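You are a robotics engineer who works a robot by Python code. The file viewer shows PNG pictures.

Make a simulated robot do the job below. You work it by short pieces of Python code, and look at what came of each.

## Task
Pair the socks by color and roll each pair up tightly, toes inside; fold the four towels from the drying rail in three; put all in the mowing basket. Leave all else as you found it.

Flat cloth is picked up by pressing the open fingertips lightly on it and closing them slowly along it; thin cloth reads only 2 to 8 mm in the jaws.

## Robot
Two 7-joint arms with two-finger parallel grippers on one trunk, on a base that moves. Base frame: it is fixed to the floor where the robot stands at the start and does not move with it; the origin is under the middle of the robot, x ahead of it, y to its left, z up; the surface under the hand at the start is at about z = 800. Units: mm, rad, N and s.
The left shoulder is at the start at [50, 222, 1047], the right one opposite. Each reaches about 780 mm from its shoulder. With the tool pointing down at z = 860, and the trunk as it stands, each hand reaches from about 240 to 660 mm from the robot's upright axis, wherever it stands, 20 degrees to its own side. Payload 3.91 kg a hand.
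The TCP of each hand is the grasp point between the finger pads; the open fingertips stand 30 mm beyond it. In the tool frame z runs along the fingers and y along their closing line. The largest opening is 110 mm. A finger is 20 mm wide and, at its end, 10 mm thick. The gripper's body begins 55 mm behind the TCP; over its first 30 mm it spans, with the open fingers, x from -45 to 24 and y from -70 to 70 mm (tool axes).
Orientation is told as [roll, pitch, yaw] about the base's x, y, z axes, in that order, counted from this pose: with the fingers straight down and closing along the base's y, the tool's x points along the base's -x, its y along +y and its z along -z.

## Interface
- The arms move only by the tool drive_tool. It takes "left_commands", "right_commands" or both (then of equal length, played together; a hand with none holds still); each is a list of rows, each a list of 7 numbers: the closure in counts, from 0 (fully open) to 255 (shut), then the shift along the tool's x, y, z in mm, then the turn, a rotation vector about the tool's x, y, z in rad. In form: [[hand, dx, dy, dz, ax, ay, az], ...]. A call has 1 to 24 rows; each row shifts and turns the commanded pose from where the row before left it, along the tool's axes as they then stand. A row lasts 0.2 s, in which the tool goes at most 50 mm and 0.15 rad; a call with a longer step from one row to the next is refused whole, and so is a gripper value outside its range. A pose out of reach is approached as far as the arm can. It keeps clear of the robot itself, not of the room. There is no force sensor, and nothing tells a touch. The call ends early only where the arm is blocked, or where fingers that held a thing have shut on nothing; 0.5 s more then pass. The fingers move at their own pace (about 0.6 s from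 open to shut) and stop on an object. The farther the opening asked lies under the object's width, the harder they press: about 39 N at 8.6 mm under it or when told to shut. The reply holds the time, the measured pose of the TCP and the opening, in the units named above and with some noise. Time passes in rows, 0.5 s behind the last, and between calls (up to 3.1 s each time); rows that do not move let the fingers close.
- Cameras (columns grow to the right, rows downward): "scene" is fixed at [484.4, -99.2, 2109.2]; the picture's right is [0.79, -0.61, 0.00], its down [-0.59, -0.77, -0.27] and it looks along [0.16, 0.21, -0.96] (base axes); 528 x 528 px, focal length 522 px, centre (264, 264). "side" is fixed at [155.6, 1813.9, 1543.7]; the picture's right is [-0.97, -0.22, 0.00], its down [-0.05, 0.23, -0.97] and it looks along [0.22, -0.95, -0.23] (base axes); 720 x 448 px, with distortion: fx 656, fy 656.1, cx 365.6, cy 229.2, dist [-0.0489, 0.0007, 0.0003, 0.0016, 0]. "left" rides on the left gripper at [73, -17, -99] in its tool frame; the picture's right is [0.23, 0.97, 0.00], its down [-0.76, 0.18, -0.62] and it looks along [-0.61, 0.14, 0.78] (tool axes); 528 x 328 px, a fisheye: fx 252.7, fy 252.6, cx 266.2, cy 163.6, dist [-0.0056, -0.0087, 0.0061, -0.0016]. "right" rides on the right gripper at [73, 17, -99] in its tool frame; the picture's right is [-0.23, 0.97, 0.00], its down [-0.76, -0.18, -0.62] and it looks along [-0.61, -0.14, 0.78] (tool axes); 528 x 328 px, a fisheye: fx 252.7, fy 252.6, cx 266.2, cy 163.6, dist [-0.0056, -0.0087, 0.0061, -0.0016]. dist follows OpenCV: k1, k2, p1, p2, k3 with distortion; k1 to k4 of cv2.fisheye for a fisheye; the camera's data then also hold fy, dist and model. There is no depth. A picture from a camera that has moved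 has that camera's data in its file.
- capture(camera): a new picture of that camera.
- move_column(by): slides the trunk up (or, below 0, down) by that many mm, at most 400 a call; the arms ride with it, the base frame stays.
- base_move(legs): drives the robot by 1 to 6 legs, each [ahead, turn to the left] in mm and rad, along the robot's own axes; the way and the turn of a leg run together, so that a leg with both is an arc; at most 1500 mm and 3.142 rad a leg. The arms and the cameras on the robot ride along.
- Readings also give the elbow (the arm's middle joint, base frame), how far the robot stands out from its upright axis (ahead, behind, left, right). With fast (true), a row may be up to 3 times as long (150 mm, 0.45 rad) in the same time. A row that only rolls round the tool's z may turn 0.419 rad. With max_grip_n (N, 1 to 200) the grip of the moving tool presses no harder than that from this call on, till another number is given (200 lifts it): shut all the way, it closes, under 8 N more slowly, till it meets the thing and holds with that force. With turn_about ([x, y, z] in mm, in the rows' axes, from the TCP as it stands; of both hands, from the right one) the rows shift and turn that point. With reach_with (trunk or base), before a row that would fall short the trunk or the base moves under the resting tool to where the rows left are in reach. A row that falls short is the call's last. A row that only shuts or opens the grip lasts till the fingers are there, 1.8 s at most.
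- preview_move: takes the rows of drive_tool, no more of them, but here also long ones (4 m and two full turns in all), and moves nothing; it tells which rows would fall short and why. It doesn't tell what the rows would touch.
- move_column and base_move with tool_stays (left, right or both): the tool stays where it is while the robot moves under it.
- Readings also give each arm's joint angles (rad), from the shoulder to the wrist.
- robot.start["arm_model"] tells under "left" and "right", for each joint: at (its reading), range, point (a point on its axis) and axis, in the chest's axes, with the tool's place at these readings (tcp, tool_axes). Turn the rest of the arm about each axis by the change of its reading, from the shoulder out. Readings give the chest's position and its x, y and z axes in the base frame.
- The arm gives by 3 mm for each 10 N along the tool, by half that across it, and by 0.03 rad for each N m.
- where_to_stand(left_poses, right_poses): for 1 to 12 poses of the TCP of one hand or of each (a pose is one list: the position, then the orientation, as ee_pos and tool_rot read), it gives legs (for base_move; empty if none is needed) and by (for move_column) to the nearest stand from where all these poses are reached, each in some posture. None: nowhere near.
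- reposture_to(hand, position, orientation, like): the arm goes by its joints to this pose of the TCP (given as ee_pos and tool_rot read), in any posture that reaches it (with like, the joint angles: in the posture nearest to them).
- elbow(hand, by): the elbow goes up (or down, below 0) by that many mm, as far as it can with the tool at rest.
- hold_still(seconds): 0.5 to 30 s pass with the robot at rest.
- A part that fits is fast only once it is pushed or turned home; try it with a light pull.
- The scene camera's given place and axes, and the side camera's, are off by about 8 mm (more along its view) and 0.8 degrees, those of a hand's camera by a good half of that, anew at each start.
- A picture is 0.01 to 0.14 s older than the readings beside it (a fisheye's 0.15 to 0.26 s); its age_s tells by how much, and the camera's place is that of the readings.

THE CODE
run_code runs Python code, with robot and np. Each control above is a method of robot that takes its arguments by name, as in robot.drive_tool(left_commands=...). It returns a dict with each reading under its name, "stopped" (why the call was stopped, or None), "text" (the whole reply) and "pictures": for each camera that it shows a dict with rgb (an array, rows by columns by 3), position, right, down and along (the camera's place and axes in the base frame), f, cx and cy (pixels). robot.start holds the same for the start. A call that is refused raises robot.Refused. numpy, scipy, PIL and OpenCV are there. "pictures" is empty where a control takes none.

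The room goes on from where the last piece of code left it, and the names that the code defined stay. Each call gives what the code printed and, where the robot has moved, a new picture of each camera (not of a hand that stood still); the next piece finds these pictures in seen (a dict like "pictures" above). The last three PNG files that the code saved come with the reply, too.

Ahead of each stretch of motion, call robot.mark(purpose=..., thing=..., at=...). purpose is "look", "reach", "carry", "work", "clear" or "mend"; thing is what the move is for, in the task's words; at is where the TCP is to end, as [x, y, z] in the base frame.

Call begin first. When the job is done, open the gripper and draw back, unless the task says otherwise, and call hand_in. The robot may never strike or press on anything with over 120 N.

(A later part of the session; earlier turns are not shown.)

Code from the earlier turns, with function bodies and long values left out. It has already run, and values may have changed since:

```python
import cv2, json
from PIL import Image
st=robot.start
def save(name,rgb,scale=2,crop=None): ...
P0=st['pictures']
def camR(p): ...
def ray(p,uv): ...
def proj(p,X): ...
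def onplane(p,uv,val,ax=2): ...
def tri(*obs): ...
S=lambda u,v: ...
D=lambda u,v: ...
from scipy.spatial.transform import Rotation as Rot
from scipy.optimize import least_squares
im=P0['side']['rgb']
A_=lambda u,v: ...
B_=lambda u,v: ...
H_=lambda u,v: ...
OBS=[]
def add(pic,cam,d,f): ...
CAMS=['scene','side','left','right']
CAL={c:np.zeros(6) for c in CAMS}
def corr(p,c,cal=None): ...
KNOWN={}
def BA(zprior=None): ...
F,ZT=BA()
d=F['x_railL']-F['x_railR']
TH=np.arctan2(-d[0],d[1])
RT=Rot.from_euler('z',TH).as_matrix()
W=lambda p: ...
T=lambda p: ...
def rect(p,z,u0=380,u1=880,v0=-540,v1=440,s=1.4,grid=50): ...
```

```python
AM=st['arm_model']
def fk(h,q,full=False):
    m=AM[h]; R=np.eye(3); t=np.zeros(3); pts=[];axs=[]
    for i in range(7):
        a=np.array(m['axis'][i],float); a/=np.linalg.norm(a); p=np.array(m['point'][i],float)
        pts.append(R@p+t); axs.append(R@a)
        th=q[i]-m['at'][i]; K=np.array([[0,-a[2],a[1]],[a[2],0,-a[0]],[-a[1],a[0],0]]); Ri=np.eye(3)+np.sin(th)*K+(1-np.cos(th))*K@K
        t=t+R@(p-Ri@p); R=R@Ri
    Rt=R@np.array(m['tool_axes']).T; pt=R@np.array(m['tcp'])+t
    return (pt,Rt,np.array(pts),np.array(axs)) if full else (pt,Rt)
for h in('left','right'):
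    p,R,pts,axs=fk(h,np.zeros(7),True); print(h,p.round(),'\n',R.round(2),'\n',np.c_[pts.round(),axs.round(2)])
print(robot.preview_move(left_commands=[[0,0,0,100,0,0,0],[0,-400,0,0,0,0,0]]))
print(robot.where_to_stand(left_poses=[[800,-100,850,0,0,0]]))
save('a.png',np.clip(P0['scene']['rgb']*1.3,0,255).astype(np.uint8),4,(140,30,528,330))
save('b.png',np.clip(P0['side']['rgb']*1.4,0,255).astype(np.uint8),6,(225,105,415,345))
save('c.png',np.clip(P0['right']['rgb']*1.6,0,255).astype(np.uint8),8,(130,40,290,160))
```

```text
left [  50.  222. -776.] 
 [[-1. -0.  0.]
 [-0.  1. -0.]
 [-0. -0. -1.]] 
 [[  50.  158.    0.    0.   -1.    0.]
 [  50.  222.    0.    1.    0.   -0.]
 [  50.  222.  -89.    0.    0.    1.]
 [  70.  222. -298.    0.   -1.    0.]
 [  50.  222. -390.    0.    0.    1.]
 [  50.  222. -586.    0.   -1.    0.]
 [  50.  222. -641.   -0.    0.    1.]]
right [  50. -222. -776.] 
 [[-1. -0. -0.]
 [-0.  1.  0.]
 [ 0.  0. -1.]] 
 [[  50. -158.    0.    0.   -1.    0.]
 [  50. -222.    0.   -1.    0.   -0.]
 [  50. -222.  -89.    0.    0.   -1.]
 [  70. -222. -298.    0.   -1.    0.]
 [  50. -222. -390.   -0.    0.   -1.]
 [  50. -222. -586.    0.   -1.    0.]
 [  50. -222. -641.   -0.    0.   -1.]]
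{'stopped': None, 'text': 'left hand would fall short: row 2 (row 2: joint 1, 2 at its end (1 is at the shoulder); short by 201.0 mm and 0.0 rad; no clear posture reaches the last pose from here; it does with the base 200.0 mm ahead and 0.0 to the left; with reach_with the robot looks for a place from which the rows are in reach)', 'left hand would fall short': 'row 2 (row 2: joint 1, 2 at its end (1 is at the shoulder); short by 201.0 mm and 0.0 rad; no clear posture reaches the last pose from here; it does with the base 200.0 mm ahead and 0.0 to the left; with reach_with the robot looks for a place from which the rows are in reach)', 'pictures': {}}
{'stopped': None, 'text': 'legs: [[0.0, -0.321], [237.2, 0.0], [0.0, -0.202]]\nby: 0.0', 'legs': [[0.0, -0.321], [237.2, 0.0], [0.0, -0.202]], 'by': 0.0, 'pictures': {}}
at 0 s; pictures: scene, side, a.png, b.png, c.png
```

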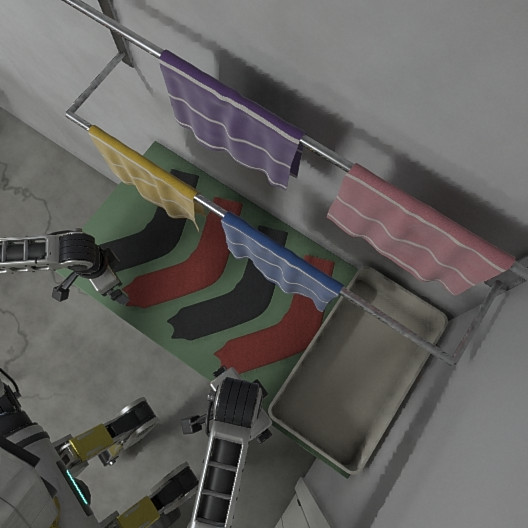

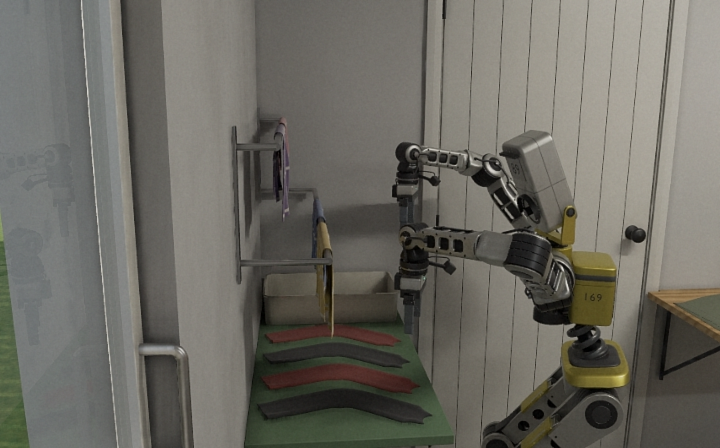

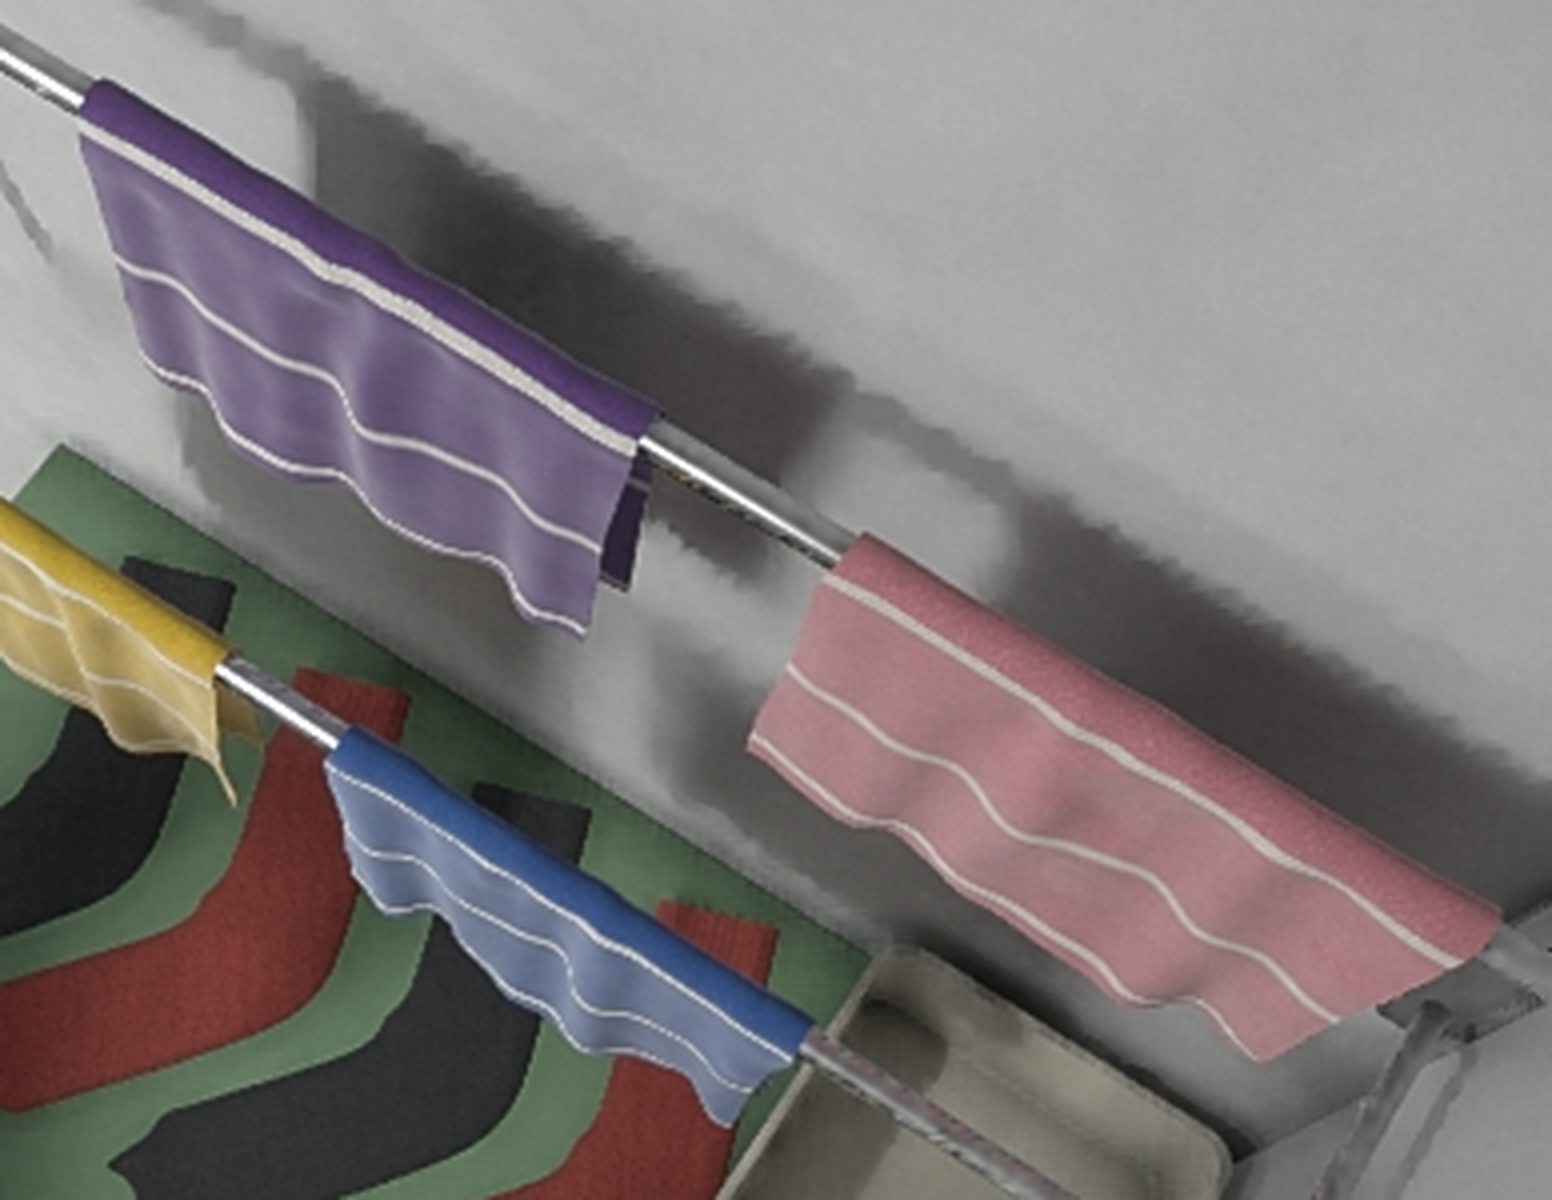

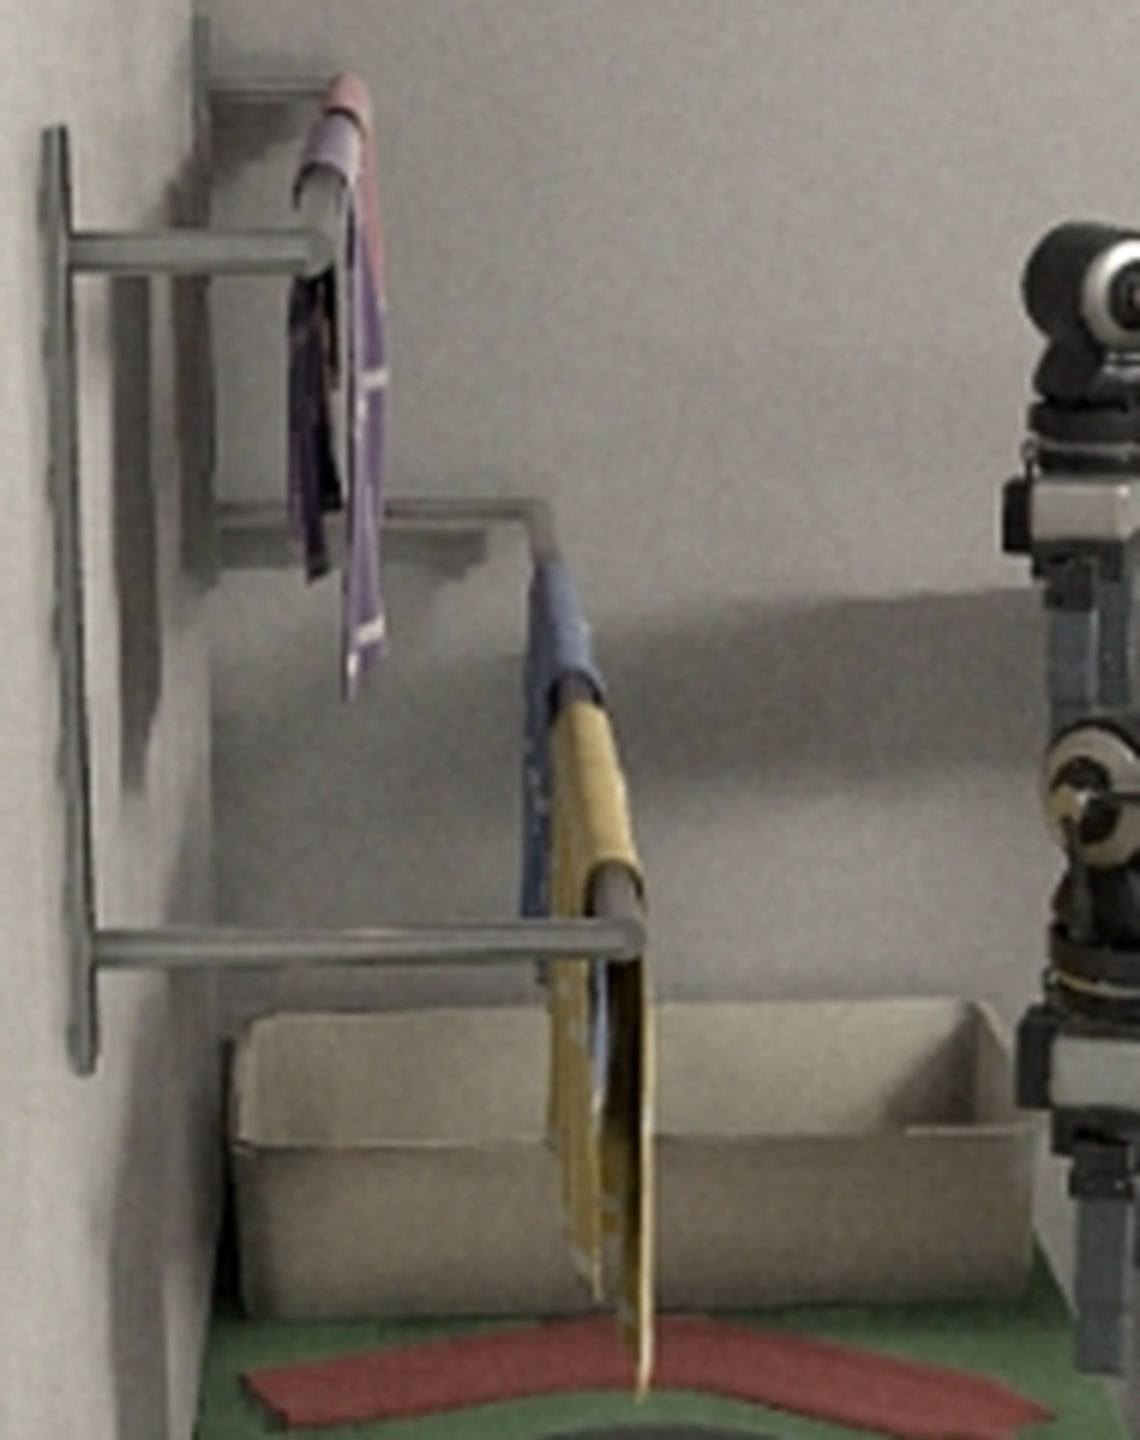

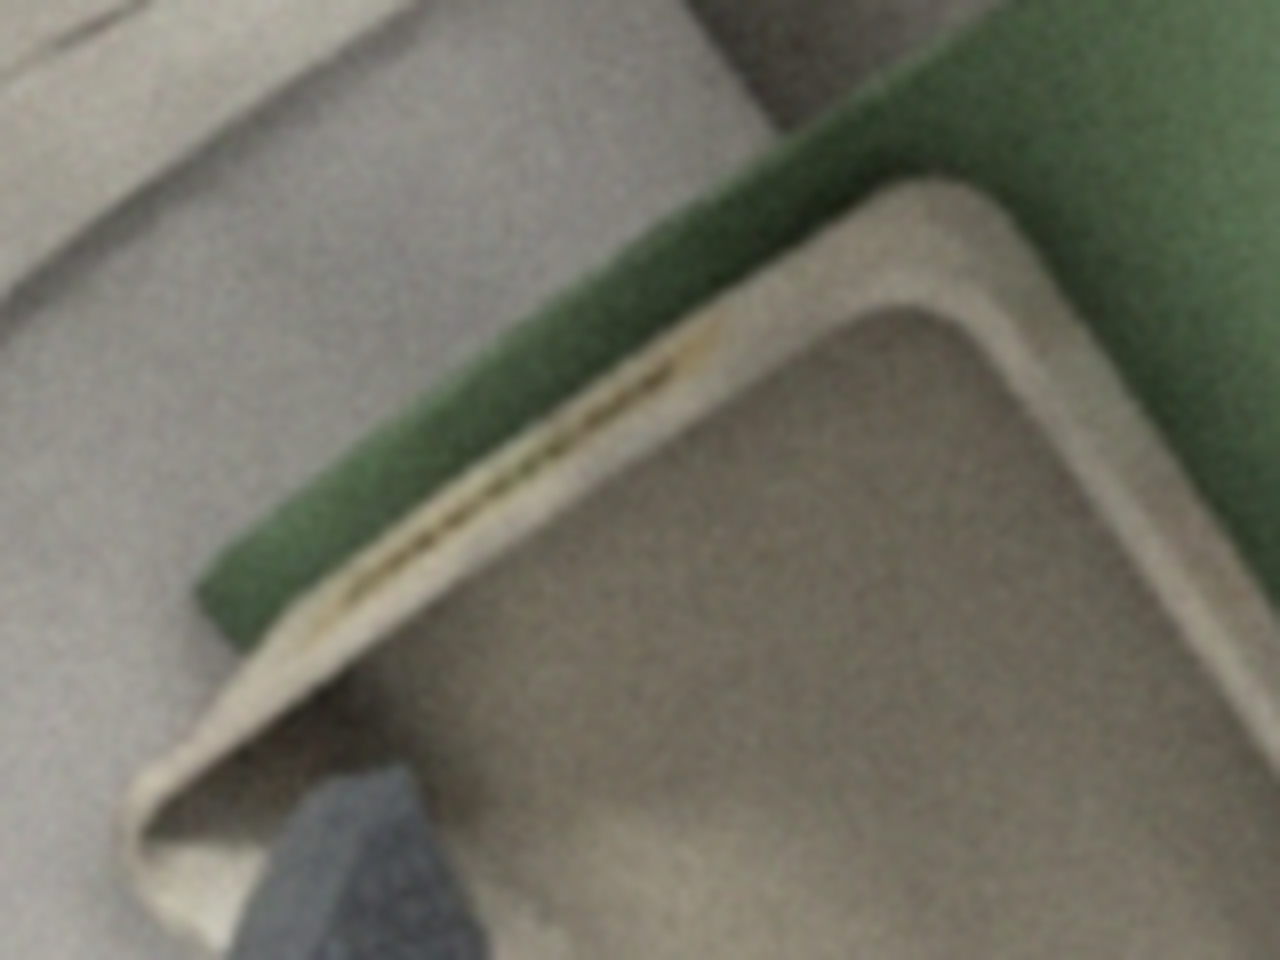

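```python
sc=corr(P0['scene'],'scene'); sd=corr(P0['side'],'side')
def onU(p,uv,u):
    d=T(ray(p,uv)[0]); o=T(p['position']); return (o+d*(u-o[0])/d[0]).round(0)
a_=lambda u,v:(u/4+140-.5,v/4+30-.5); b_=lambda u,v:(u/6+225-.5,v/6+105-.5)
def t2(a,b): X,e=tri((sc,a),(sd,b)); return T(X).round(0),e
print('purple topL',t2(a_(95,88),b_(325,165)),'topR',t2(a_(655,425),b_(338,110)))
print('pink topL',t2(a_(852,545),b_(343,103)),'topR',t2(a_(1492,925),b_(348,70)))
print('purple botL',t2(a_(143,368),b_(348,702)),'botR',t2(a_(585,641),b_(368,655)))
print('purple backR',onU(sc,a_(628,592),792))
print('pink botL',onU(sc,a_(748,748),765),'botR',onU(sc,a_(1262,1062),765))
print('yellow topL',t2(H_(228,318),b_(618,862)),'topR',t2(a_(226,660),b_(578,700)))
print('yellow botL',t2(A_(322,270),b_(641,1400)),'botR',t2(a_(236,808),b_(598,1302)),'backR',t2(a_(263,746),b_(550,1143)))
print('blue topL',t2(a_(340,736),b_(574,670)),'topR',t2(a_(807,1035),b_(548,560)))
print('upper rail left end',onU(sd,b_(315,250),778),T(onplane(sd,b_(315,250),1420)))
print('blue botL',onU(sc,a_(355,880),669),'botR',onU(sc,a_(730,1128),667), T(tri((sc,a_(730,1128)),(sd,b_(590,1100)))[0]))
rr=corr(P0['right'],'right')
print('basket FL rim',T(tri((sc,H_(676,1032)),(sd,b_(1028,1130)),(rr,(900/8+130,285/8+40)))[0]))
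for n,uv in dict(FL=(668,1035),FR=(884,1196),BR=(1126,800),BL=(908,658)).items(): print(n,T(onplane(sc,H_(*uv),892)).round())
Image.fromarray(rect(sc,892,380,900,-560,-180,2.2)).save('a.png')
```

```text
purple topL (array([ 778.,  177., 1427.]), [1.1, 1.1]) topR (array([ 777.,  -82., 1430.]), [0.2, 0.2])
pink topL (array([ 777., -167., 1428.]), [0.7, 0.7]) topR (array([ 778., -422., 1429.]), [0.3, 0.3])
purple botL (array([ 772.,  189., 1224.]), [0.2, 0.2]) botR (array([ 775.,  -58., 1195.]), [8.2, 8.2])
purple backR [ 792.  -73. 1253.]
pink botL [ 765. -156. 1238.] botR [ 765. -414. 1244.]
yellow topL (array([ 678.,  333., 1197.]), [1.3, 1.3]) topR (array([ 680.,   76., 1199.]), [0.5, 0.5])
yellow botL (array([667., 309., 986.]), [1.0, 1.0]) botR (array([676., 106., 948.]), [0.9, 0.9]) backR (array([ 697.,   94., 1015.]), [3.2, 3.2])
blue topL (array([ 679.,    9., 1198.]), [0.4, 0.4]) topR (array([ 680., -247., 1200.]), [1.4, 1.4])
upper rail left end [ 778.  312. 1408.] [[ 775.03359039  428.85391714 1420.        ]]
blue botL [669.  10. 996.] botR [ 667. -239. 1002.] [ 672.90698534 -236.96360285  927.3       ]
basket FL rim [ 432.16142672 -266.70677018  893.1       ]
FL [[ 425. -260.  892.]]
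FR [[ 419. -491.  892.]]
BR [[ 845. -498.  892.]]
BL [[ 848. -255.  892.]]
at 0 s; pictures: a.png
```

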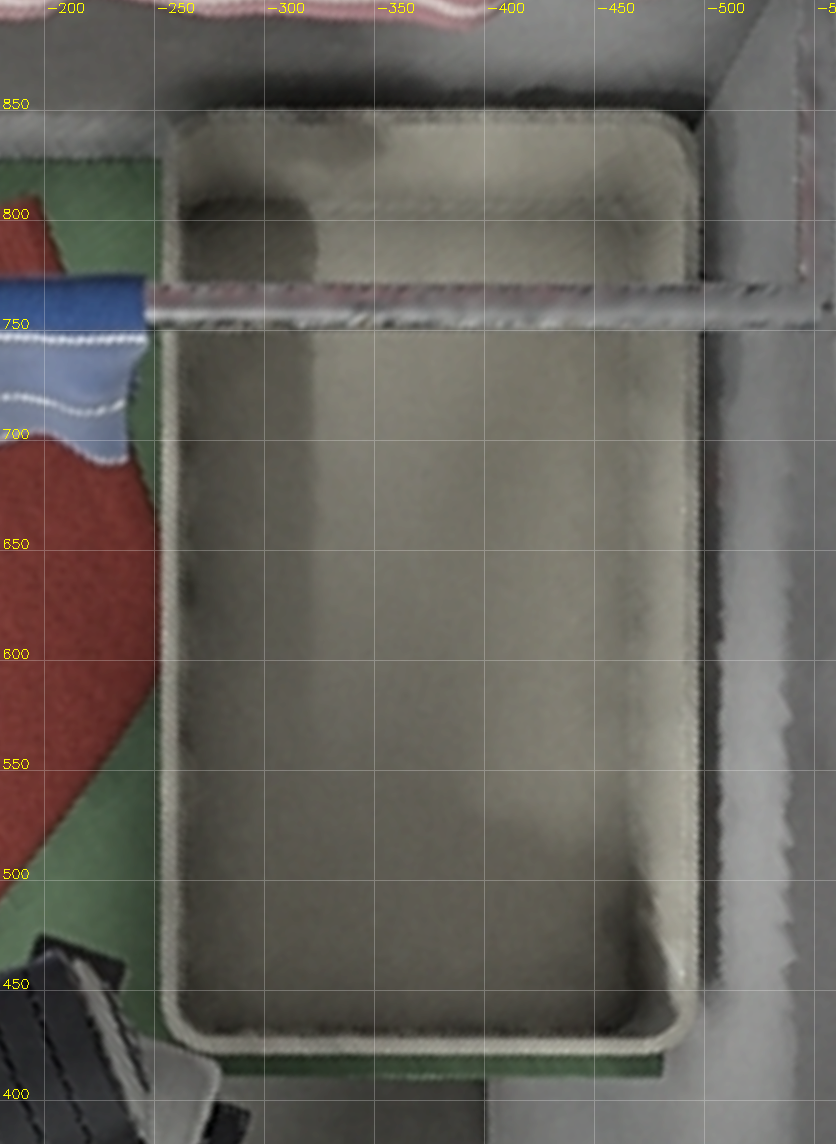

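```python
from scipy.spatial.transform import Slerp
from scipy.interpolate import PchipInterpolator
R0=np.diag([-1.,1,-1]); rad=np.radians; deg=np.degrees
LIM=np.array(AM['left']['range'])
def rpy2R(r): return RT.T@Rot.from_euler('xyz',r).as_matrix()@R0      # tool axes in table frame
def R2rpy(R): return Rot.from_matrix(RT@R@R0).as_euler('xyz')
def ori(yaw=0,tilt=0,roll=0):
    # yaw: heading of the lean (table frame), tilt: from straight down toward that heading, roll: about tool z
    return Rot.from_euler('z',rad(yaw)).as_matrix()@Rot.from_euler('y',-rad(tilt)).as_matrix()@R0@Rot.from_euler('z',rad(roll)).as_matrix()
class S_: pass
Z=S_(); Z.p={};Z.R={};Z.q={};Z.w={};Z.cp={};Z.cR={};Z.g={'left':0,'right':0}
def upd(r,sync=()):
    if 'left_ee_pos' not in r: return
    for h in('left','right'):
        Z.p[h]=T(r[h+'_ee_pos']); Z.R[h]=rpy2R(r[h+'_tool_rot']); Z.q[h]=np.array(r[h+'_joint angles']); Z.w[h]=r[h+'_gripper_width']
        if h in sync: Z.cp[h]=Z.p[h].copy(); Z.cR[h]=Z.R[h].copy()
    Z.chest=(T(r['chest position']),RT.T@np.array(r['chest axes']).T); Z.r=r
upd(st,('left','right'))
def chest(u,v,psi,z): return (np.array([u,v,z],float),Rot.from_euler('z',rad(psi)).as_matrix())
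def fkT(h,q,ch):
    p,R,pts,axs=fk(h,q,True); c,C=ch
    return C@p+c,C@R,pts@C.T+c,axs@C.T
def jac(p,pts,axs): return np.r_[np.cross(axs,p-pts).T/300,axs.T]
def ik(h,p,R,q0,ch,it=40,null=None):
    q=np.array(q0,float)
    for k in range(it):
        pp,RR,pts,axs=fkT(h,q,ch); e=np.r_[(p-pp)/300,Rot.from_matrix(R@RR.T).as_rotvec()]
        if np.linalg.norm(e)<3e-4 and (null is None or k>it-8): break
        J=jac(pp,pts,axs); free=np.ones(7)
        for _ in range(2):
            Jf=J*free; Ji=Jf.T@np.linalg.inv(Jf@Jf.T+2e-4*np.eye(6)); dq=Ji@e
            if null is not None and k<it-10: dq+=(np.eye(7)-Ji@Jf)@(null(q)*free)
            bad=((q+dq<LIM[:,0]+.02)&(dq<0))|((q+dq>LIM[:,1]-.02)&(dq>0))
            if not bad.any(): break
            free[bad]=0
        dq*=min(1,.4/max(1e-9,abs(dq).max())); q=np.clip(q+dq,LIM[:,0]+.02,LIM[:,1]-.02)
    return q,np.linalg.norm(e)*300
def seg_d(P,a,b):
    a=np.array(a,float);b=np.array(b,float); t=np.clip((P-a)@(b-a)/((b-a)@(b-a)),0,1); return np.linalg.norm(P-a-t[:,None]*(b-a),axis=1)
def box_d(P,lo,hi):
    d=np.maximum(np.array(lo)-P,P-np.array(hi)); return np.linalg.norm(np.maximum(d,0),axis=1)+np.minimum(d.max(1),0)
TOW={'yellow':([660,76,985],[700,333,1200]),'blue':([660,-247,990],[700,9,1200]),'purple':([760,-82,1222],[797,185,1430]),'pink':([760,-422,1235],[797,-160,1430])}
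ZTAB=798
def envd(P):
    d={'table':box_d(P,[412,-499,772],[860,417,ZTAB]),'wall':860-P[:,0],'rwall':P[:,1]+505,
       'rail':np.minimum.reduce([seg_d(P,[679,396,1187],[679,-480,1187]),seg_d(P,[679,396,1187],[860,396,1187]),seg_d(P,[679,-480,1187],[860,-480,1187])])-11,
       'urail':seg_d(P,[778,396,1418],[778,-480,1418])-11,
       'basket':np.minimum.reduce([box_d(P,[422,-266,798],[850,-254,893]),box_d(P,[422,-497,798],[850,-484,893]),box_d(P,[422,-497,798],[435,-254,893]),box_d(P,[838,-497,798],[850,-254,893])])}
    for k,(lo,hi) in TOW.items(): d[k]=box_d(P,lo,hi)
    return d
def spheres(h,q,ch,w=60):
    p,R,pts,axs=fkT(h,q,ch); L=[]
    for t in np.linspace(.35,1,4): L.append([*(pts[1]+t*(pts[3]-pts[1])),58])
    for t in np.linspace(.2,1,6): L.append([*(pts[3]+t*(pts[5]-pts[3])),44 if t<1 else 48])
    loc=[[0,0,-140,38],[0,0,-110,38],[78,(-17 if h=='left' else 17),-108,24],[50,0,-130,12]]
    for x in(-30,9):
        for y in(-48,0,48):
            for z in(-72,-95): loc.append([x,y,z,16])
    for s in(-1,1):
        loc.append([0,s*(w/2+6),-60,12])
        for z in(-35,-10): loc.append([0,s*(w/2+7),z,10])
        for x in(-5,5): loc.append([x,s*(w/2+5),25,5])
    loc=np.array(loc,float)
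    return np.r_[np.array(L),np.c_[loc[:,:3]@R.T+p,loc[:,3]]]
def clear(h,q,ch,w=60,fing=True):
    s=spheres(h,q,ch,w)
    if not fing: s=s[:-10]
    return {k:float((v-s[:,3]).min()) for k,v in envd(s[:,:3]).items()}
def armd(ql,qr,ch,wl=40,wr=40):
    a=spheres('left',ql,ch,wl);b=spheres('right',qr,ch,wr)
    return float((np.linalg.norm(a[:,None,:3]-b[None,:,:3],axis=2)-a[:,None,3]-b[None,:,3]).min())
def margin(q): return np.minimum(q-LIM[:,0],LIM[:,1]-q)
def sols(h,p,R,ch,n=40,seed=0,show=8):
    rg=np.random.default_rng(seed); out=[]
    for i in range(n):
        q,e=ik(h,np.array(p,float),R,rg.uniform(LIM[:,0],LIM[:,1])*.7+np.array([.3,.3,0,.4,0,0,0]),ch,60)
        if e<.5 and all(abs(q-o).max()>.35 for o in out): out.append(q)
    out.sort(key=lambda q:-margin(q).min())
    for q in out[:show]:
        c=clear(h,q,ch,40,False); k=min(c,key=c.get)
        print(h,q.round(2),'m%.2f'%margin(q).min(),'elbow',fkT(h,q,ch)[2][3].round(),k,round(c[k]))
    return out
np.set_printoptions(suppress=True,linewidth=160)
for z in(1047,1150):
    ch=chest(120,0,0,z); print('chest z',z)
    sols('left',[486,329,832],ori(52),ch,25,show=4); sols('left',[486,36,840],ori(52),ch,25,show=4)
    sols('right',[486,36,835],ori(52),ch,25,show=4); sols('right',[500,-20,1210],ori(-60),ch,25,show=4)
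```

```text
chest z 1047
left [ 1.09  1.31 -1.12  2.07 -1.68  1.62 -1.51] m0.39 elbow [ 258.  505. 1011.] table 90
left [-0.56  2.34  0.11  2.07 -1.15  0.82 -1.64] m0.23 elbow [ 297.  435. 1213.] table 90
left [ 0.66  1.19 -0.59  2.07  1.35 -1.8   1.6 ] m0.21 elbow [257. 494. 962.] table 90
left [ 0.66  1.19 -0.59  2.07 -1.79  1.8  -1.54] m0.21 elbow [257. 494. 961.] table 90
left [ 1.25  0.38 -1.29  1.93 -1.8   1.82 -0.75] m0.19 elbow [442. 313. 964.] table 98
left [ 2.39 -0.06 -2.52  1.93  2.49 -0.64  1.97] m0.04 elbow [ 385.  192. 1251.] table 98
left [ 1.08  0.31 -1.11  1.93  1.21 -1.99  2.33] m0.02 elbow [429. 297. 920.] table 64
right [ 1.98  0.05 -2.06  1.74 -1.2   1.07 -2.56] m0.45 elbow [ 448. -218. 1156.] table 93
right [ 2.06 -0.01 -2.15  1.74  2.05 -0.98  0.54] m0.40 elbow [ 437. -204. 1178.] table 93
right [ 1.42  0.16 -1.48  1.74 -1.71  1.66 -2.49] m0.35 elbow [ 464. -251. 1003.] basket 52
right [ 1.38  0.16 -1.45  1.74  1.4  -1.69  0.65] m0.31 elbow [ 462. -250.  994.] basket 43
right [ 2.66  0.06 -2.08  1.07 -0.47  1.84 -1.22] m0.17 elbow [ 318. -223. 1306.] blue 116
right [ 2.5   0.12 -1.78  1.07  2.44 -1.93  2.07] m0.07 elbow [ 351. -238. 1284.] blue 116
right [ 2.43  0.13 -1.64  1.07 -0.81  1.99 -1.01] m0.02 elbow [ 366. -241. 1271.] blue 116
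chest z 1150
left [ 0.45  1.13 -0.67  1.97  1.14 -1.56  1.55] m0.44 elbow [ 244.  486. 1032.] table 90
left [-0.94  2.39  0.15  1.97 -1.36  0.56 -1.47] m0.18 elbow [ 359.  424. 1263.] table 90
left [ 1.94 -0.31  2.49  1.97 -1.66 -0.71 -0.54] m0.07 elbow [ 444.  144. 1239.] table 90
left [-1.13  2.07  0.55  1.97 -1.62  0.91 -1.43] m0.02 elbow [ 314.  479. 1199.] table 90
left [ 0.99  0.38 -1.33  1.84 -2.09  1.71 -0.87] m0.29 elbow [411. 313. 999.] table 98
left [ 0.68  0.24 -0.97  1.84  0.75 -1.98  2.06] m0.03 elbow [363. 277. 929.] table 82
right [ 1.66  0.03 -2.09  1.65 -1.51  1.05 -2.47] m0.43 elbow [ 468. -214. 1167.] table 93
right [ 1.01  0.14 -1.37  1.65  1.02 -1.71  0.51] m0.30 elbow [ 424. -244.  995.] basket 45
right [ 1.91 -0.16 -2.38  1.65 -1.15  0.73 -2.57] m0.19 elbow [ 449. -160. 1234.] table 93
right [ 2.41  0.24 -1.83  1.47 -0.77  1.64 -0.94] m0.36 elbow [ 370. -275. 1365.] blue 116
right [ 2.14  0.26 -1.47  1.47  2.12 -1.85  2.37] m0.15 elbow [ 415. -281. 1310.] blue 116
right [ 2.04  0.25 -1.33  1.47 -1.12  1.94 -0.72] m0.06 elbow [ 429. -276. 1287.] blue 116
at 0 s; pictures: none, as the robot has not moved
```

```python
def mark(purpose,thing,p): robot.mark(purpose=purpose,thing=thing,at=[round(float(x),1) for x in W(p)])
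def show(hs=('left','right')):
    for h in hs:
        e=Z.p[h]-Z.cp[h]; er=Rot.from_matrix(Z.R[h]@Z.cR[h].T).as_rotvec()
        print(h,'p',Z.p[h].round(1),'err',e.round(1),er.round(3),'w',Z.w[h],'q',Z.q[h].round(2),'elb',T(Z.r[h+'_elbow']).round())
    print('chest',Z.chest[0].round(1),'psi',round(deg(np.arctan2(Z.chest[1][1,0],Z.chest[1][0,0])),1),'t',Z.r['time_s'],'stopped',Z.r['stopped'])
mark('reach','black sock',[486,329,833])
r=robot.base_move(legs=[[125,0.331]]); upd(r,('left','right')); print(r['text']); show()
```

```text
time_s: 1.7
left_ee_pos: [375.4, 456.3, 1000.0]
left_tool_rot: [-0.002, 0.0, 0.321]
left_gripper_width: 109.8
left_joint angles: [-0.333, 2.121, 0.515, 1.902, 2.098, -1.515, 0.552]
left_elbow: [91.0, 505.0, 1196.0]
right_ee_pos: [582.9, 97.7, 1149.9]
right_tool_rot: [0.0, 0.0, 0.319]
right_gripper_width: 109.8
right_joint angles: [2.485, 0.138, -2.164, 1.056, -0.613, 1.74, -2.426]
right_elbow: [430.0, -138.0, 1275.0]
trunk travel left (down, up): [-289.0, 194.0]
robot x, y, heading: [124.9, 21.0, 0.317]
stands out: [510.0, 290.0, 540.0, 320.0]
chest position: [124.4, 20.6, 1046.7]
chest axes: [[0.9496, 0.3134, 0.0], [-0.3134, 0.9496, -0.0002], [-0.0001, 0.0002, 1.0]]
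left p [ 503.9  308.5 1000. ] err [0. 0. 0.] [0. 0. 0.] w 109.8 q [-0.33  2.12  0.52  1.9   2.1  -1.52  0.55] elb [ 251.  448. 1196.]
right p [ 582.8  -98.2 1149.9] err [0. 0. 0.] [0. 0. 0.] w 109.8 q [ 2.48  0.14 -2.16  1.06 -0.61  1.74 -2.43] elb [ 361. -271. 1275.]
chest [ 124.3  -21.2 1046.7] psi -0.8 t 1.7 stopped None
at 2 s; pictures: scene, right, left, side
```

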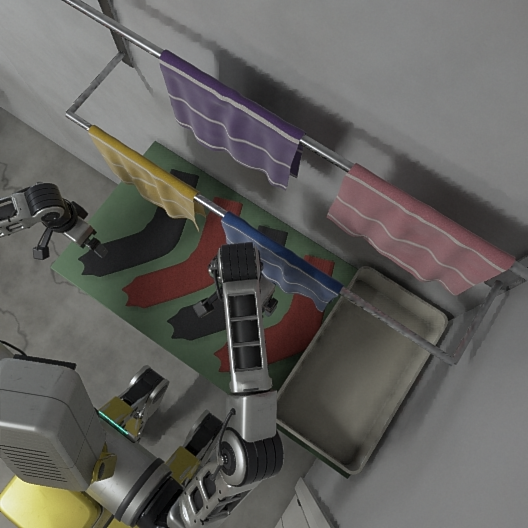

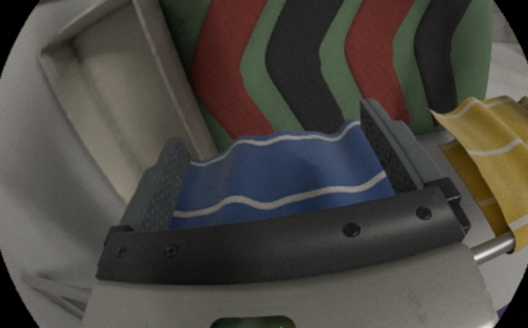

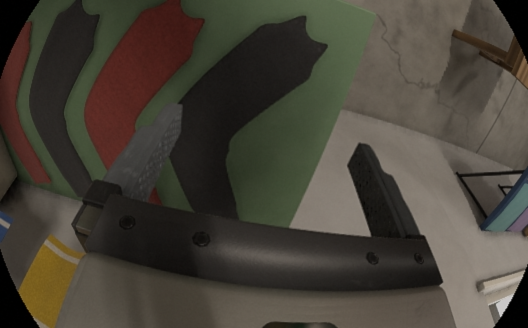

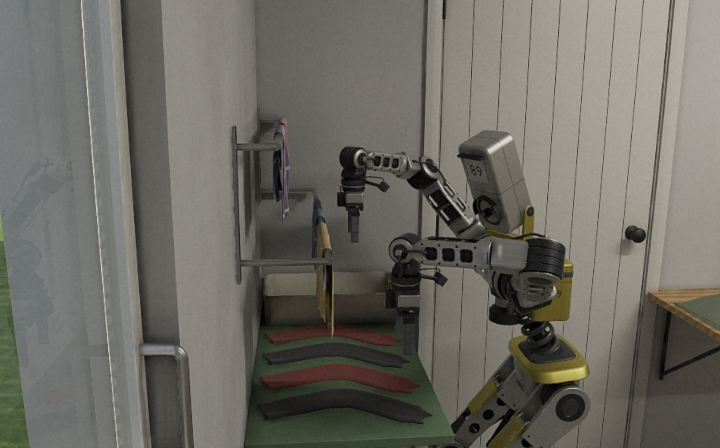

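```python
P1=dict(seen)
def overlay(p,c,pts,name,scale=2.5,gain=1.4,crop=None):
    im=Image.fromarray(np.clip(p['rgb']*gain,0,255).astype(np.uint8)); x0,y0=(crop[:2] if crop else (0,0))
    if crop: im=im.crop(crop)
    im=np.array(im.resize((int(im.width*scale),int(im.height*scale)),Image.LANCZOS))
    q=corr(p,c)
    for k,X in pts.items():
        u,v=(proj(q,X)[0]+.5-[x0,y0])*scale
        if 0<=u<im.shape[1] and 0<=v<im.shape[0]:
            cv2.circle(im,(int(u),int(v)),2,(0,255,255),-1); cv2.putText(im,k,(int(u)+6,int(v)-4),0,.4,(255,255,0),1)
    Image.fromarray(im).save(name)
overlay(P1['left'],'left',F,'a.png'); overlay(P1['right'],'right',F,'b.png')
save('c.png',np.clip(P1['side']['rgb']*1.5,0,255).astype(np.uint8),6,(320,135,480,365))
```

```text
at 2 s; pictures: a.png, b.png, c.png
```

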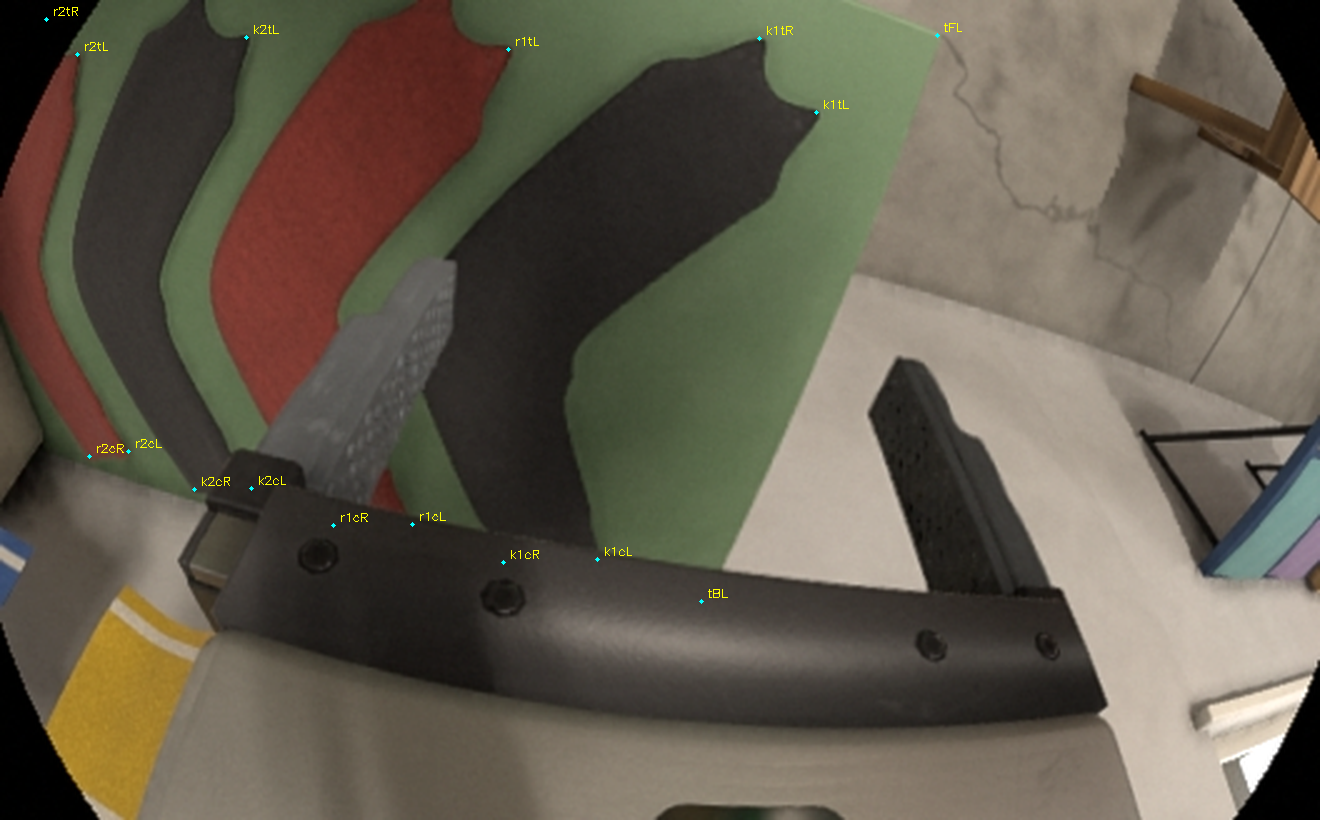

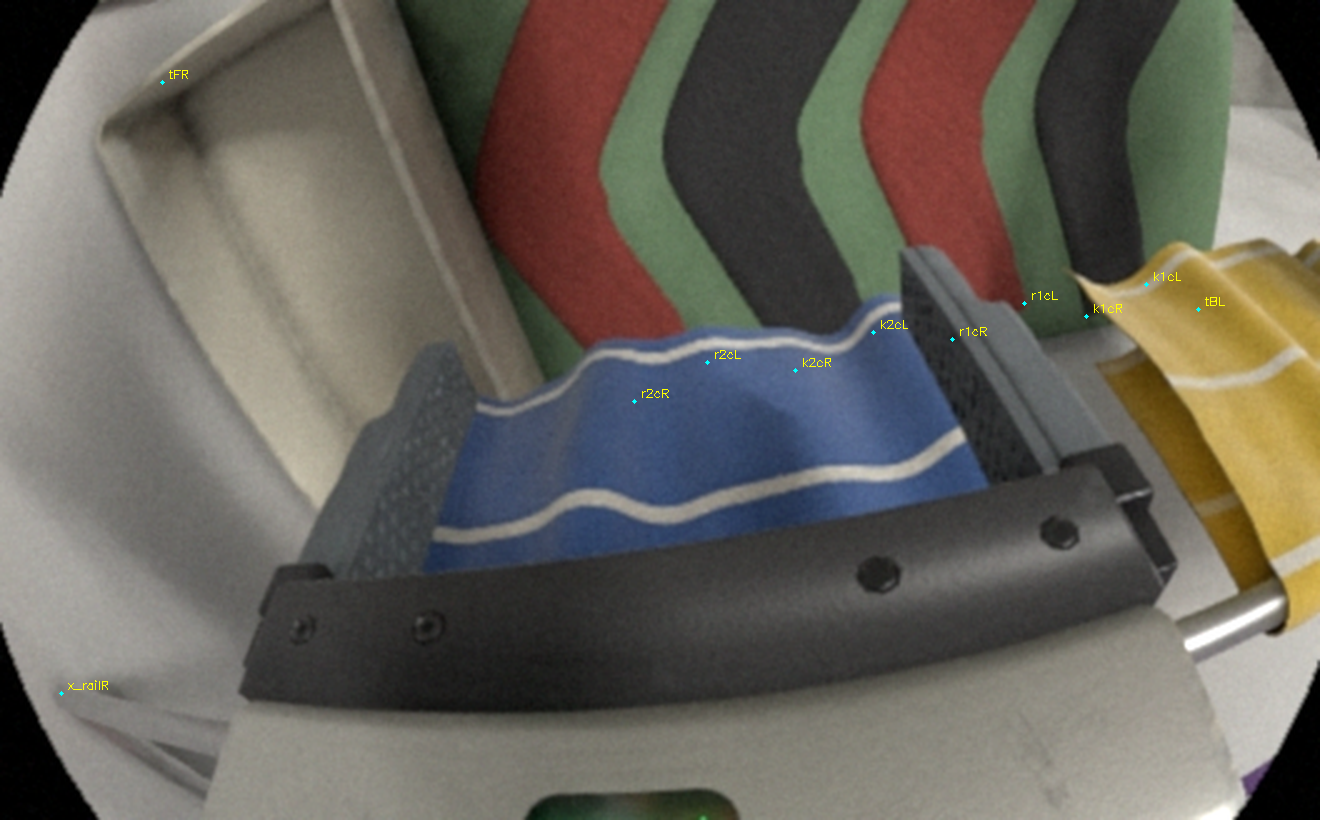

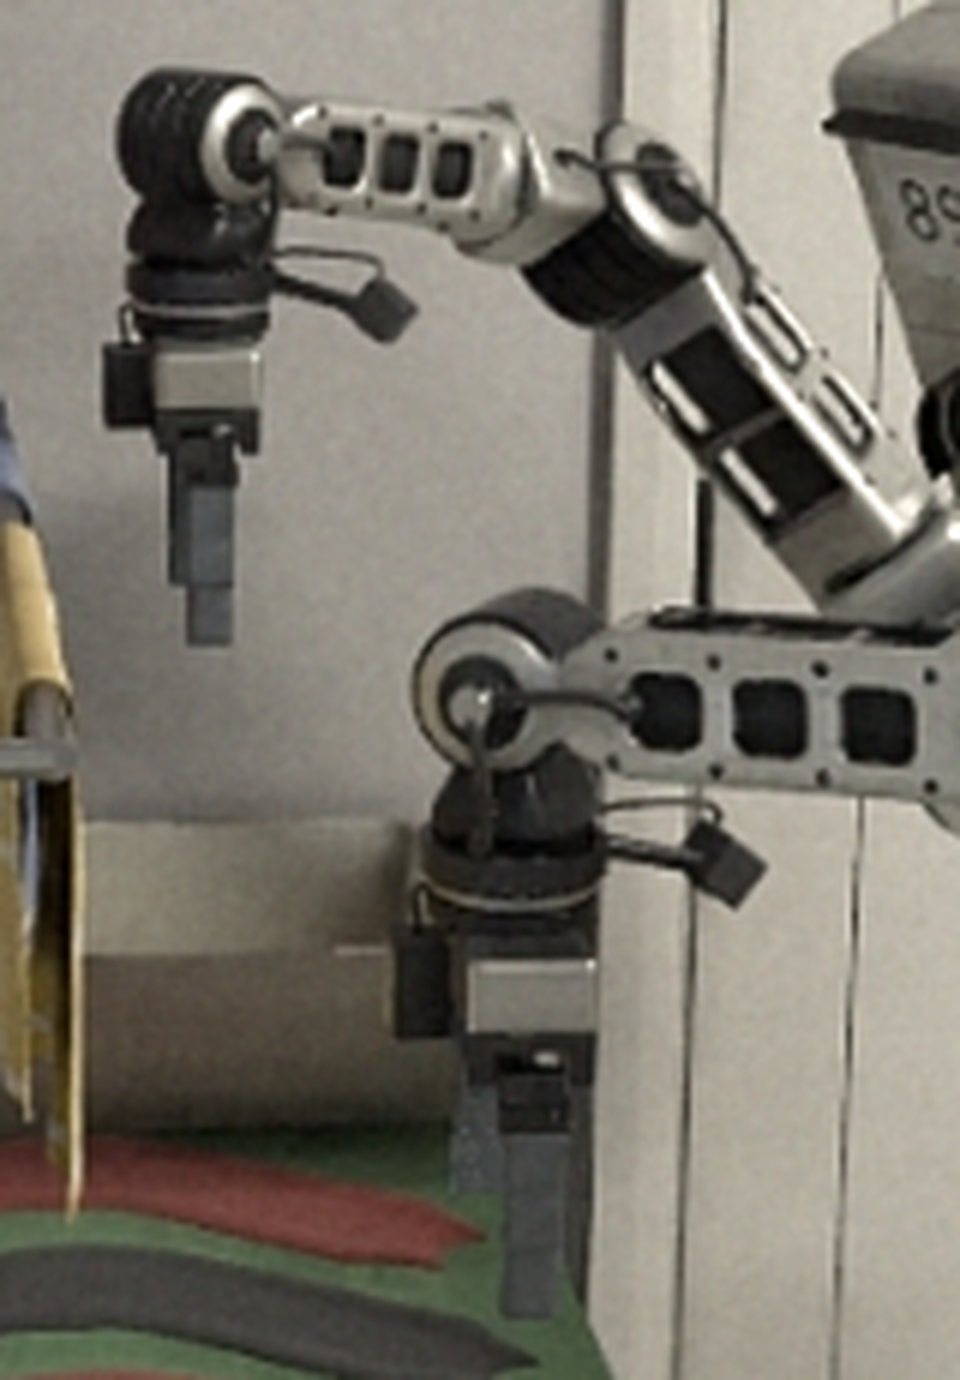

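```python
def cnt(w): return int(round(np.clip(255*(1-w/110.),0,255)))
Z.gw={'left':110.,'right':110.}
def traj(h,keys,lin=False):
    # keys: (row index, p|None, R|None, opening|None); returns per-row poses
    ts=[0];ps=[Z.cp[h]];Rs=[Z.cR[h]];ws=[Z.gw[h]]
    for t,p,R,w in keys:
        ts.append(t);ps.append(ps[-1] if p is None else np.array(p,float));Rs.append(Rs[-1] if R is None else R);ws.append(ws[-1] if w is None else w)
    tt=np.arange(1,ts[-1]+1)
    P=np.array([np.interp(tt,ts,np.array(ps)[:,i]) for i in range(3)]).T if lin else PchipInterpolator(ts,np.array(ps))(tt)
    RR=Slerp(ts,Rot.from_matrix(np.array(Rs)))(tt).as_matrix()
    return list(zip(P,RR,np.interp(tt,ts,ws)))
def torows(h,tr):
    p,R=Z.cp[h],Z.cR[h]; out=[]
    for P,RR,w in tr:
        out.append([cnt(w),*map(float,R.T@(P-p)),*map(float,Rot.from_matrix(R.T@RR).as_rotvec())]); p,R=P,RR
    return out
def prep(left,right,lin=False):
    trs={h:(k if isinstance(k[0][0],np.ndarray) else traj(h,k,lin)) for h,k in(('left',left),('right',right)) if k}
    n=max(len(t) for t in trs.values())
    for h in trs: trs[h]=trs[h]+[trs[h][-1]]*(n-len(trs[h]))
    return trs,n
def check(left=None,right=None,lin=False,prev=True,verbose=False):
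    trs,n=prep(left,right,lin); q=dict(Z.q); worst={}; md=1e9; mm={h:9 for h in trs}; me={h:0 for h in trs}; w=dict(Z.gw)
    for i in range(n):
        for h in trs:
            P,R,w[h]=trs[h][i]; q[h],e=ik(h,P,R,q[h],Z.chest,15); me[h]=max(me[h],e); mm[h]=min(mm[h],margin(q[h]).min())
            for k,v in clear(h,q[h],Z.chest,w[h]).items():
                if v<worst.get((h,k),(1e9,))[0]: worst[(h,k)]=(round(v),i+1)
            if verbose: print(i+1,h,P.round(),q[h].round(2),fkT(h,q[h],Z.chest)[2][3].round())
        md=min(md,armd(q['left'],q['right'],Z.chest,w['left'],w['right']))
    for h in trs:
        rows=np.array(torows(h,trs[h]))
        print(h,'n',n,'step %.0f mm %.3f rad'%(np.linalg.norm(rows[:,1:4],axis=1).max(),np.linalg.norm(rows[:,4:],axis=1).max()),'ikerr %.1f marg %.2f'%(me[h],mm[h]),'q',q[h].round(2),'elb',fkT(h,q[h],Z.chest)[2][3].round(),{k[1]:v for k,v in worst.items() if k[0]==h and v[0]<30})
    print('arm-arm',round(md))
    if prev:
        kw={}
        st_=int(np.ceil(n/24))
        for h in trs:
            tr=trs[h] if st_==1 else [trs[h][i] for i in list(range(st_-1,n-1,st_))+[n-1]]
            kw[h+'_commands']=torows(h,tr)
        print(robot.preview_move(**kw)['text'])
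def go(left=None,right=None,lin=False,quiet=False,**kw):
    trs,n=prep(left,right,lin); k=int(np.ceil(n/24)); cuts=np.linspace(0,n,k+1).round().astype(int)
    for a,b in zip(cuts[:-1],cuts[1:]):
        r=robot.drive_tool(**{h+'_commands':torows(h,trs[h][a:b]) for h in trs},**kw)
        for h in trs: Z.cp[h],Z.cR[h],Z.gw[h]=trs[h][b-1]
        upd(r)
        extra=[l for l in r['text'].split('\n') if not any(l.startswith(s) for s in('time_s','left_','right_','trunk','robot x','stands','chest'))]
        if extra: print('!!',extra)
        if r['stopped'] or any('short' in l for l in extra):
            show(); raise RuntimeError('stopped: %s'%r['stopped'])
    if not quiet: show(tuple(trs))
    return r
DF=np.array([np.cos(rad(38)),-np.sin(rad(38)),0]); UP=np.array([0,0,1.])
TOE={k:T((F[k+'tL']+F[k+'tR'])/2)*[1,1,0] for k in('k1','r1','k2','r2')}; print(TOE)
g=TOE['k1']+38*DF
L=[(7,g+865*UP,ori(52),42),(9,g+842*UP,None,None)]
Rr=[(9,[450,-190,960],ori(40),55)]
check(L,Rr)
mark('reach','black sock',g+842*UP); go(L,Rr)
```

```text
{'k1': array([455.71966102, 351.91580664,   0.        ]), 'r1': array([456.04163561, 205.52381731,   0.        ]), 'k2': array([455.66264421,  58.52784902,   0.        ]), 'r2': array([456.14542065, -88.06257855,   0.        ])}
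left n 9 step 25 mm 0.131 rad ikerr 0.0 marg 0.44 q [-0.5   2.03  0.22  2.07  1.79 -1.11  1.53] elb [ 263.  465. 1155.] {'table': (14, 9)}
right n 9 step 28 mm 0.079 rad ikerr 0.0 marg 0.28 q [ 2.52  0.72 -2.25  2.2  -0.98  1.25 -2.72] elb [ 314. -432. 1230.] {'rwall': (15, 9)}
arm-arm 302
every row is in reach
!! ["left joints allow a turn about the tool's z of: [4.538, -1.745]", "right joints allow a turn about the tool's z of: [5.934, -0.349]"]
left p [485.6 328.5 841.8] err [-0.1  0.  -0.2] [ 0.003 -0.002  0.002] w 42.2 q [-0.5   2.03  0.22  2.07  1.79 -1.11  1.54] elb [ 263.  464. 1157.]
right p [ 450.5 -189.5  960. ] err [0.5 0.5 0. ] [-0.001 -0.003 -0.003] w 55.1 q [ 2.4   0.78 -2.1   2.2  -1.06  1.35 -2.65] elb [ 327. -445. 1204.]
chest [ 124.8  -21.4 1047.5] psi -0.8 t 4.0 stopped None
at 4 s; pictures: scene, right, left, side
```

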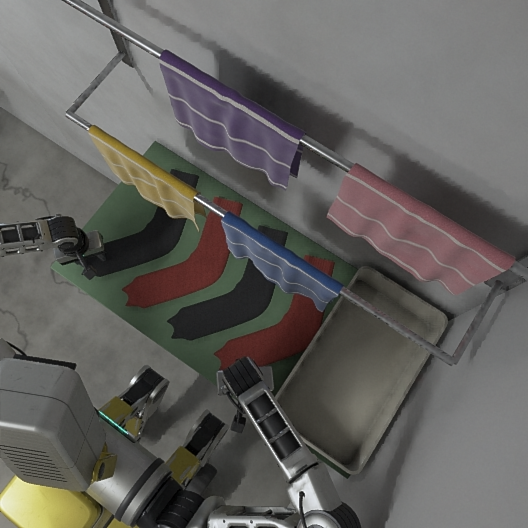

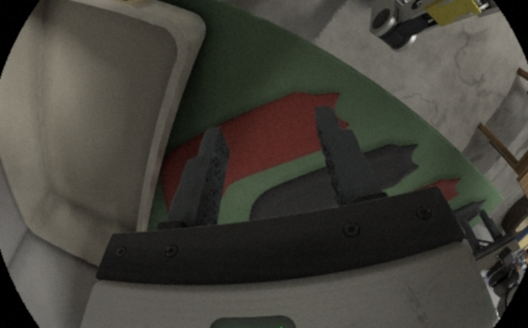

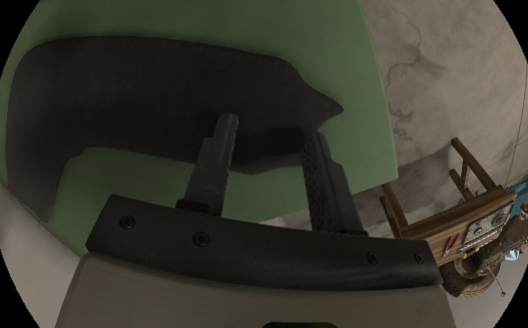

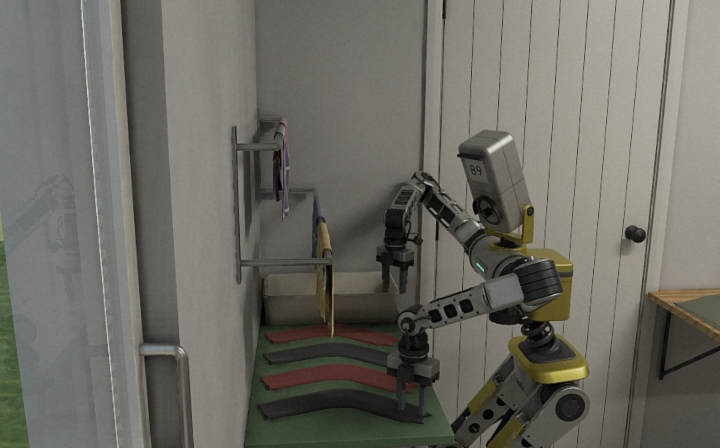

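```python
P2=dict(seen)
print('wall/floor',T(onplane(corr(P0['right'],'right'),[H_(517,70),H_(568,138)],0)).round(),T(onplane(sc,[H_(785,1152),H_(745,1205),H_(690,1318)],0)).round())
add(P1['left'],'left',{'k1tR':(761,38),'k1tL':(820,113),'r1tL':(511,48),'k2tL':(248,37),'tFL':(940,36)},H_)
overlay(P2['left'],'left',F,'a.png',5,2,(180,40,440,230))
save('b.png',np.clip(P2['left']['rgb']*1.6,0,255).astype(np.uint8),5,(380,110,528,328))
```

```text
wall/floor [[ 325. -508.    0.]
 [ 500. -507.    0.]] [[ 385. -507.    0.]
 [ 288. -498.    0.]
 [ 113. -516.    0.]]
at 4 s; pictures: a.png, b.png
```

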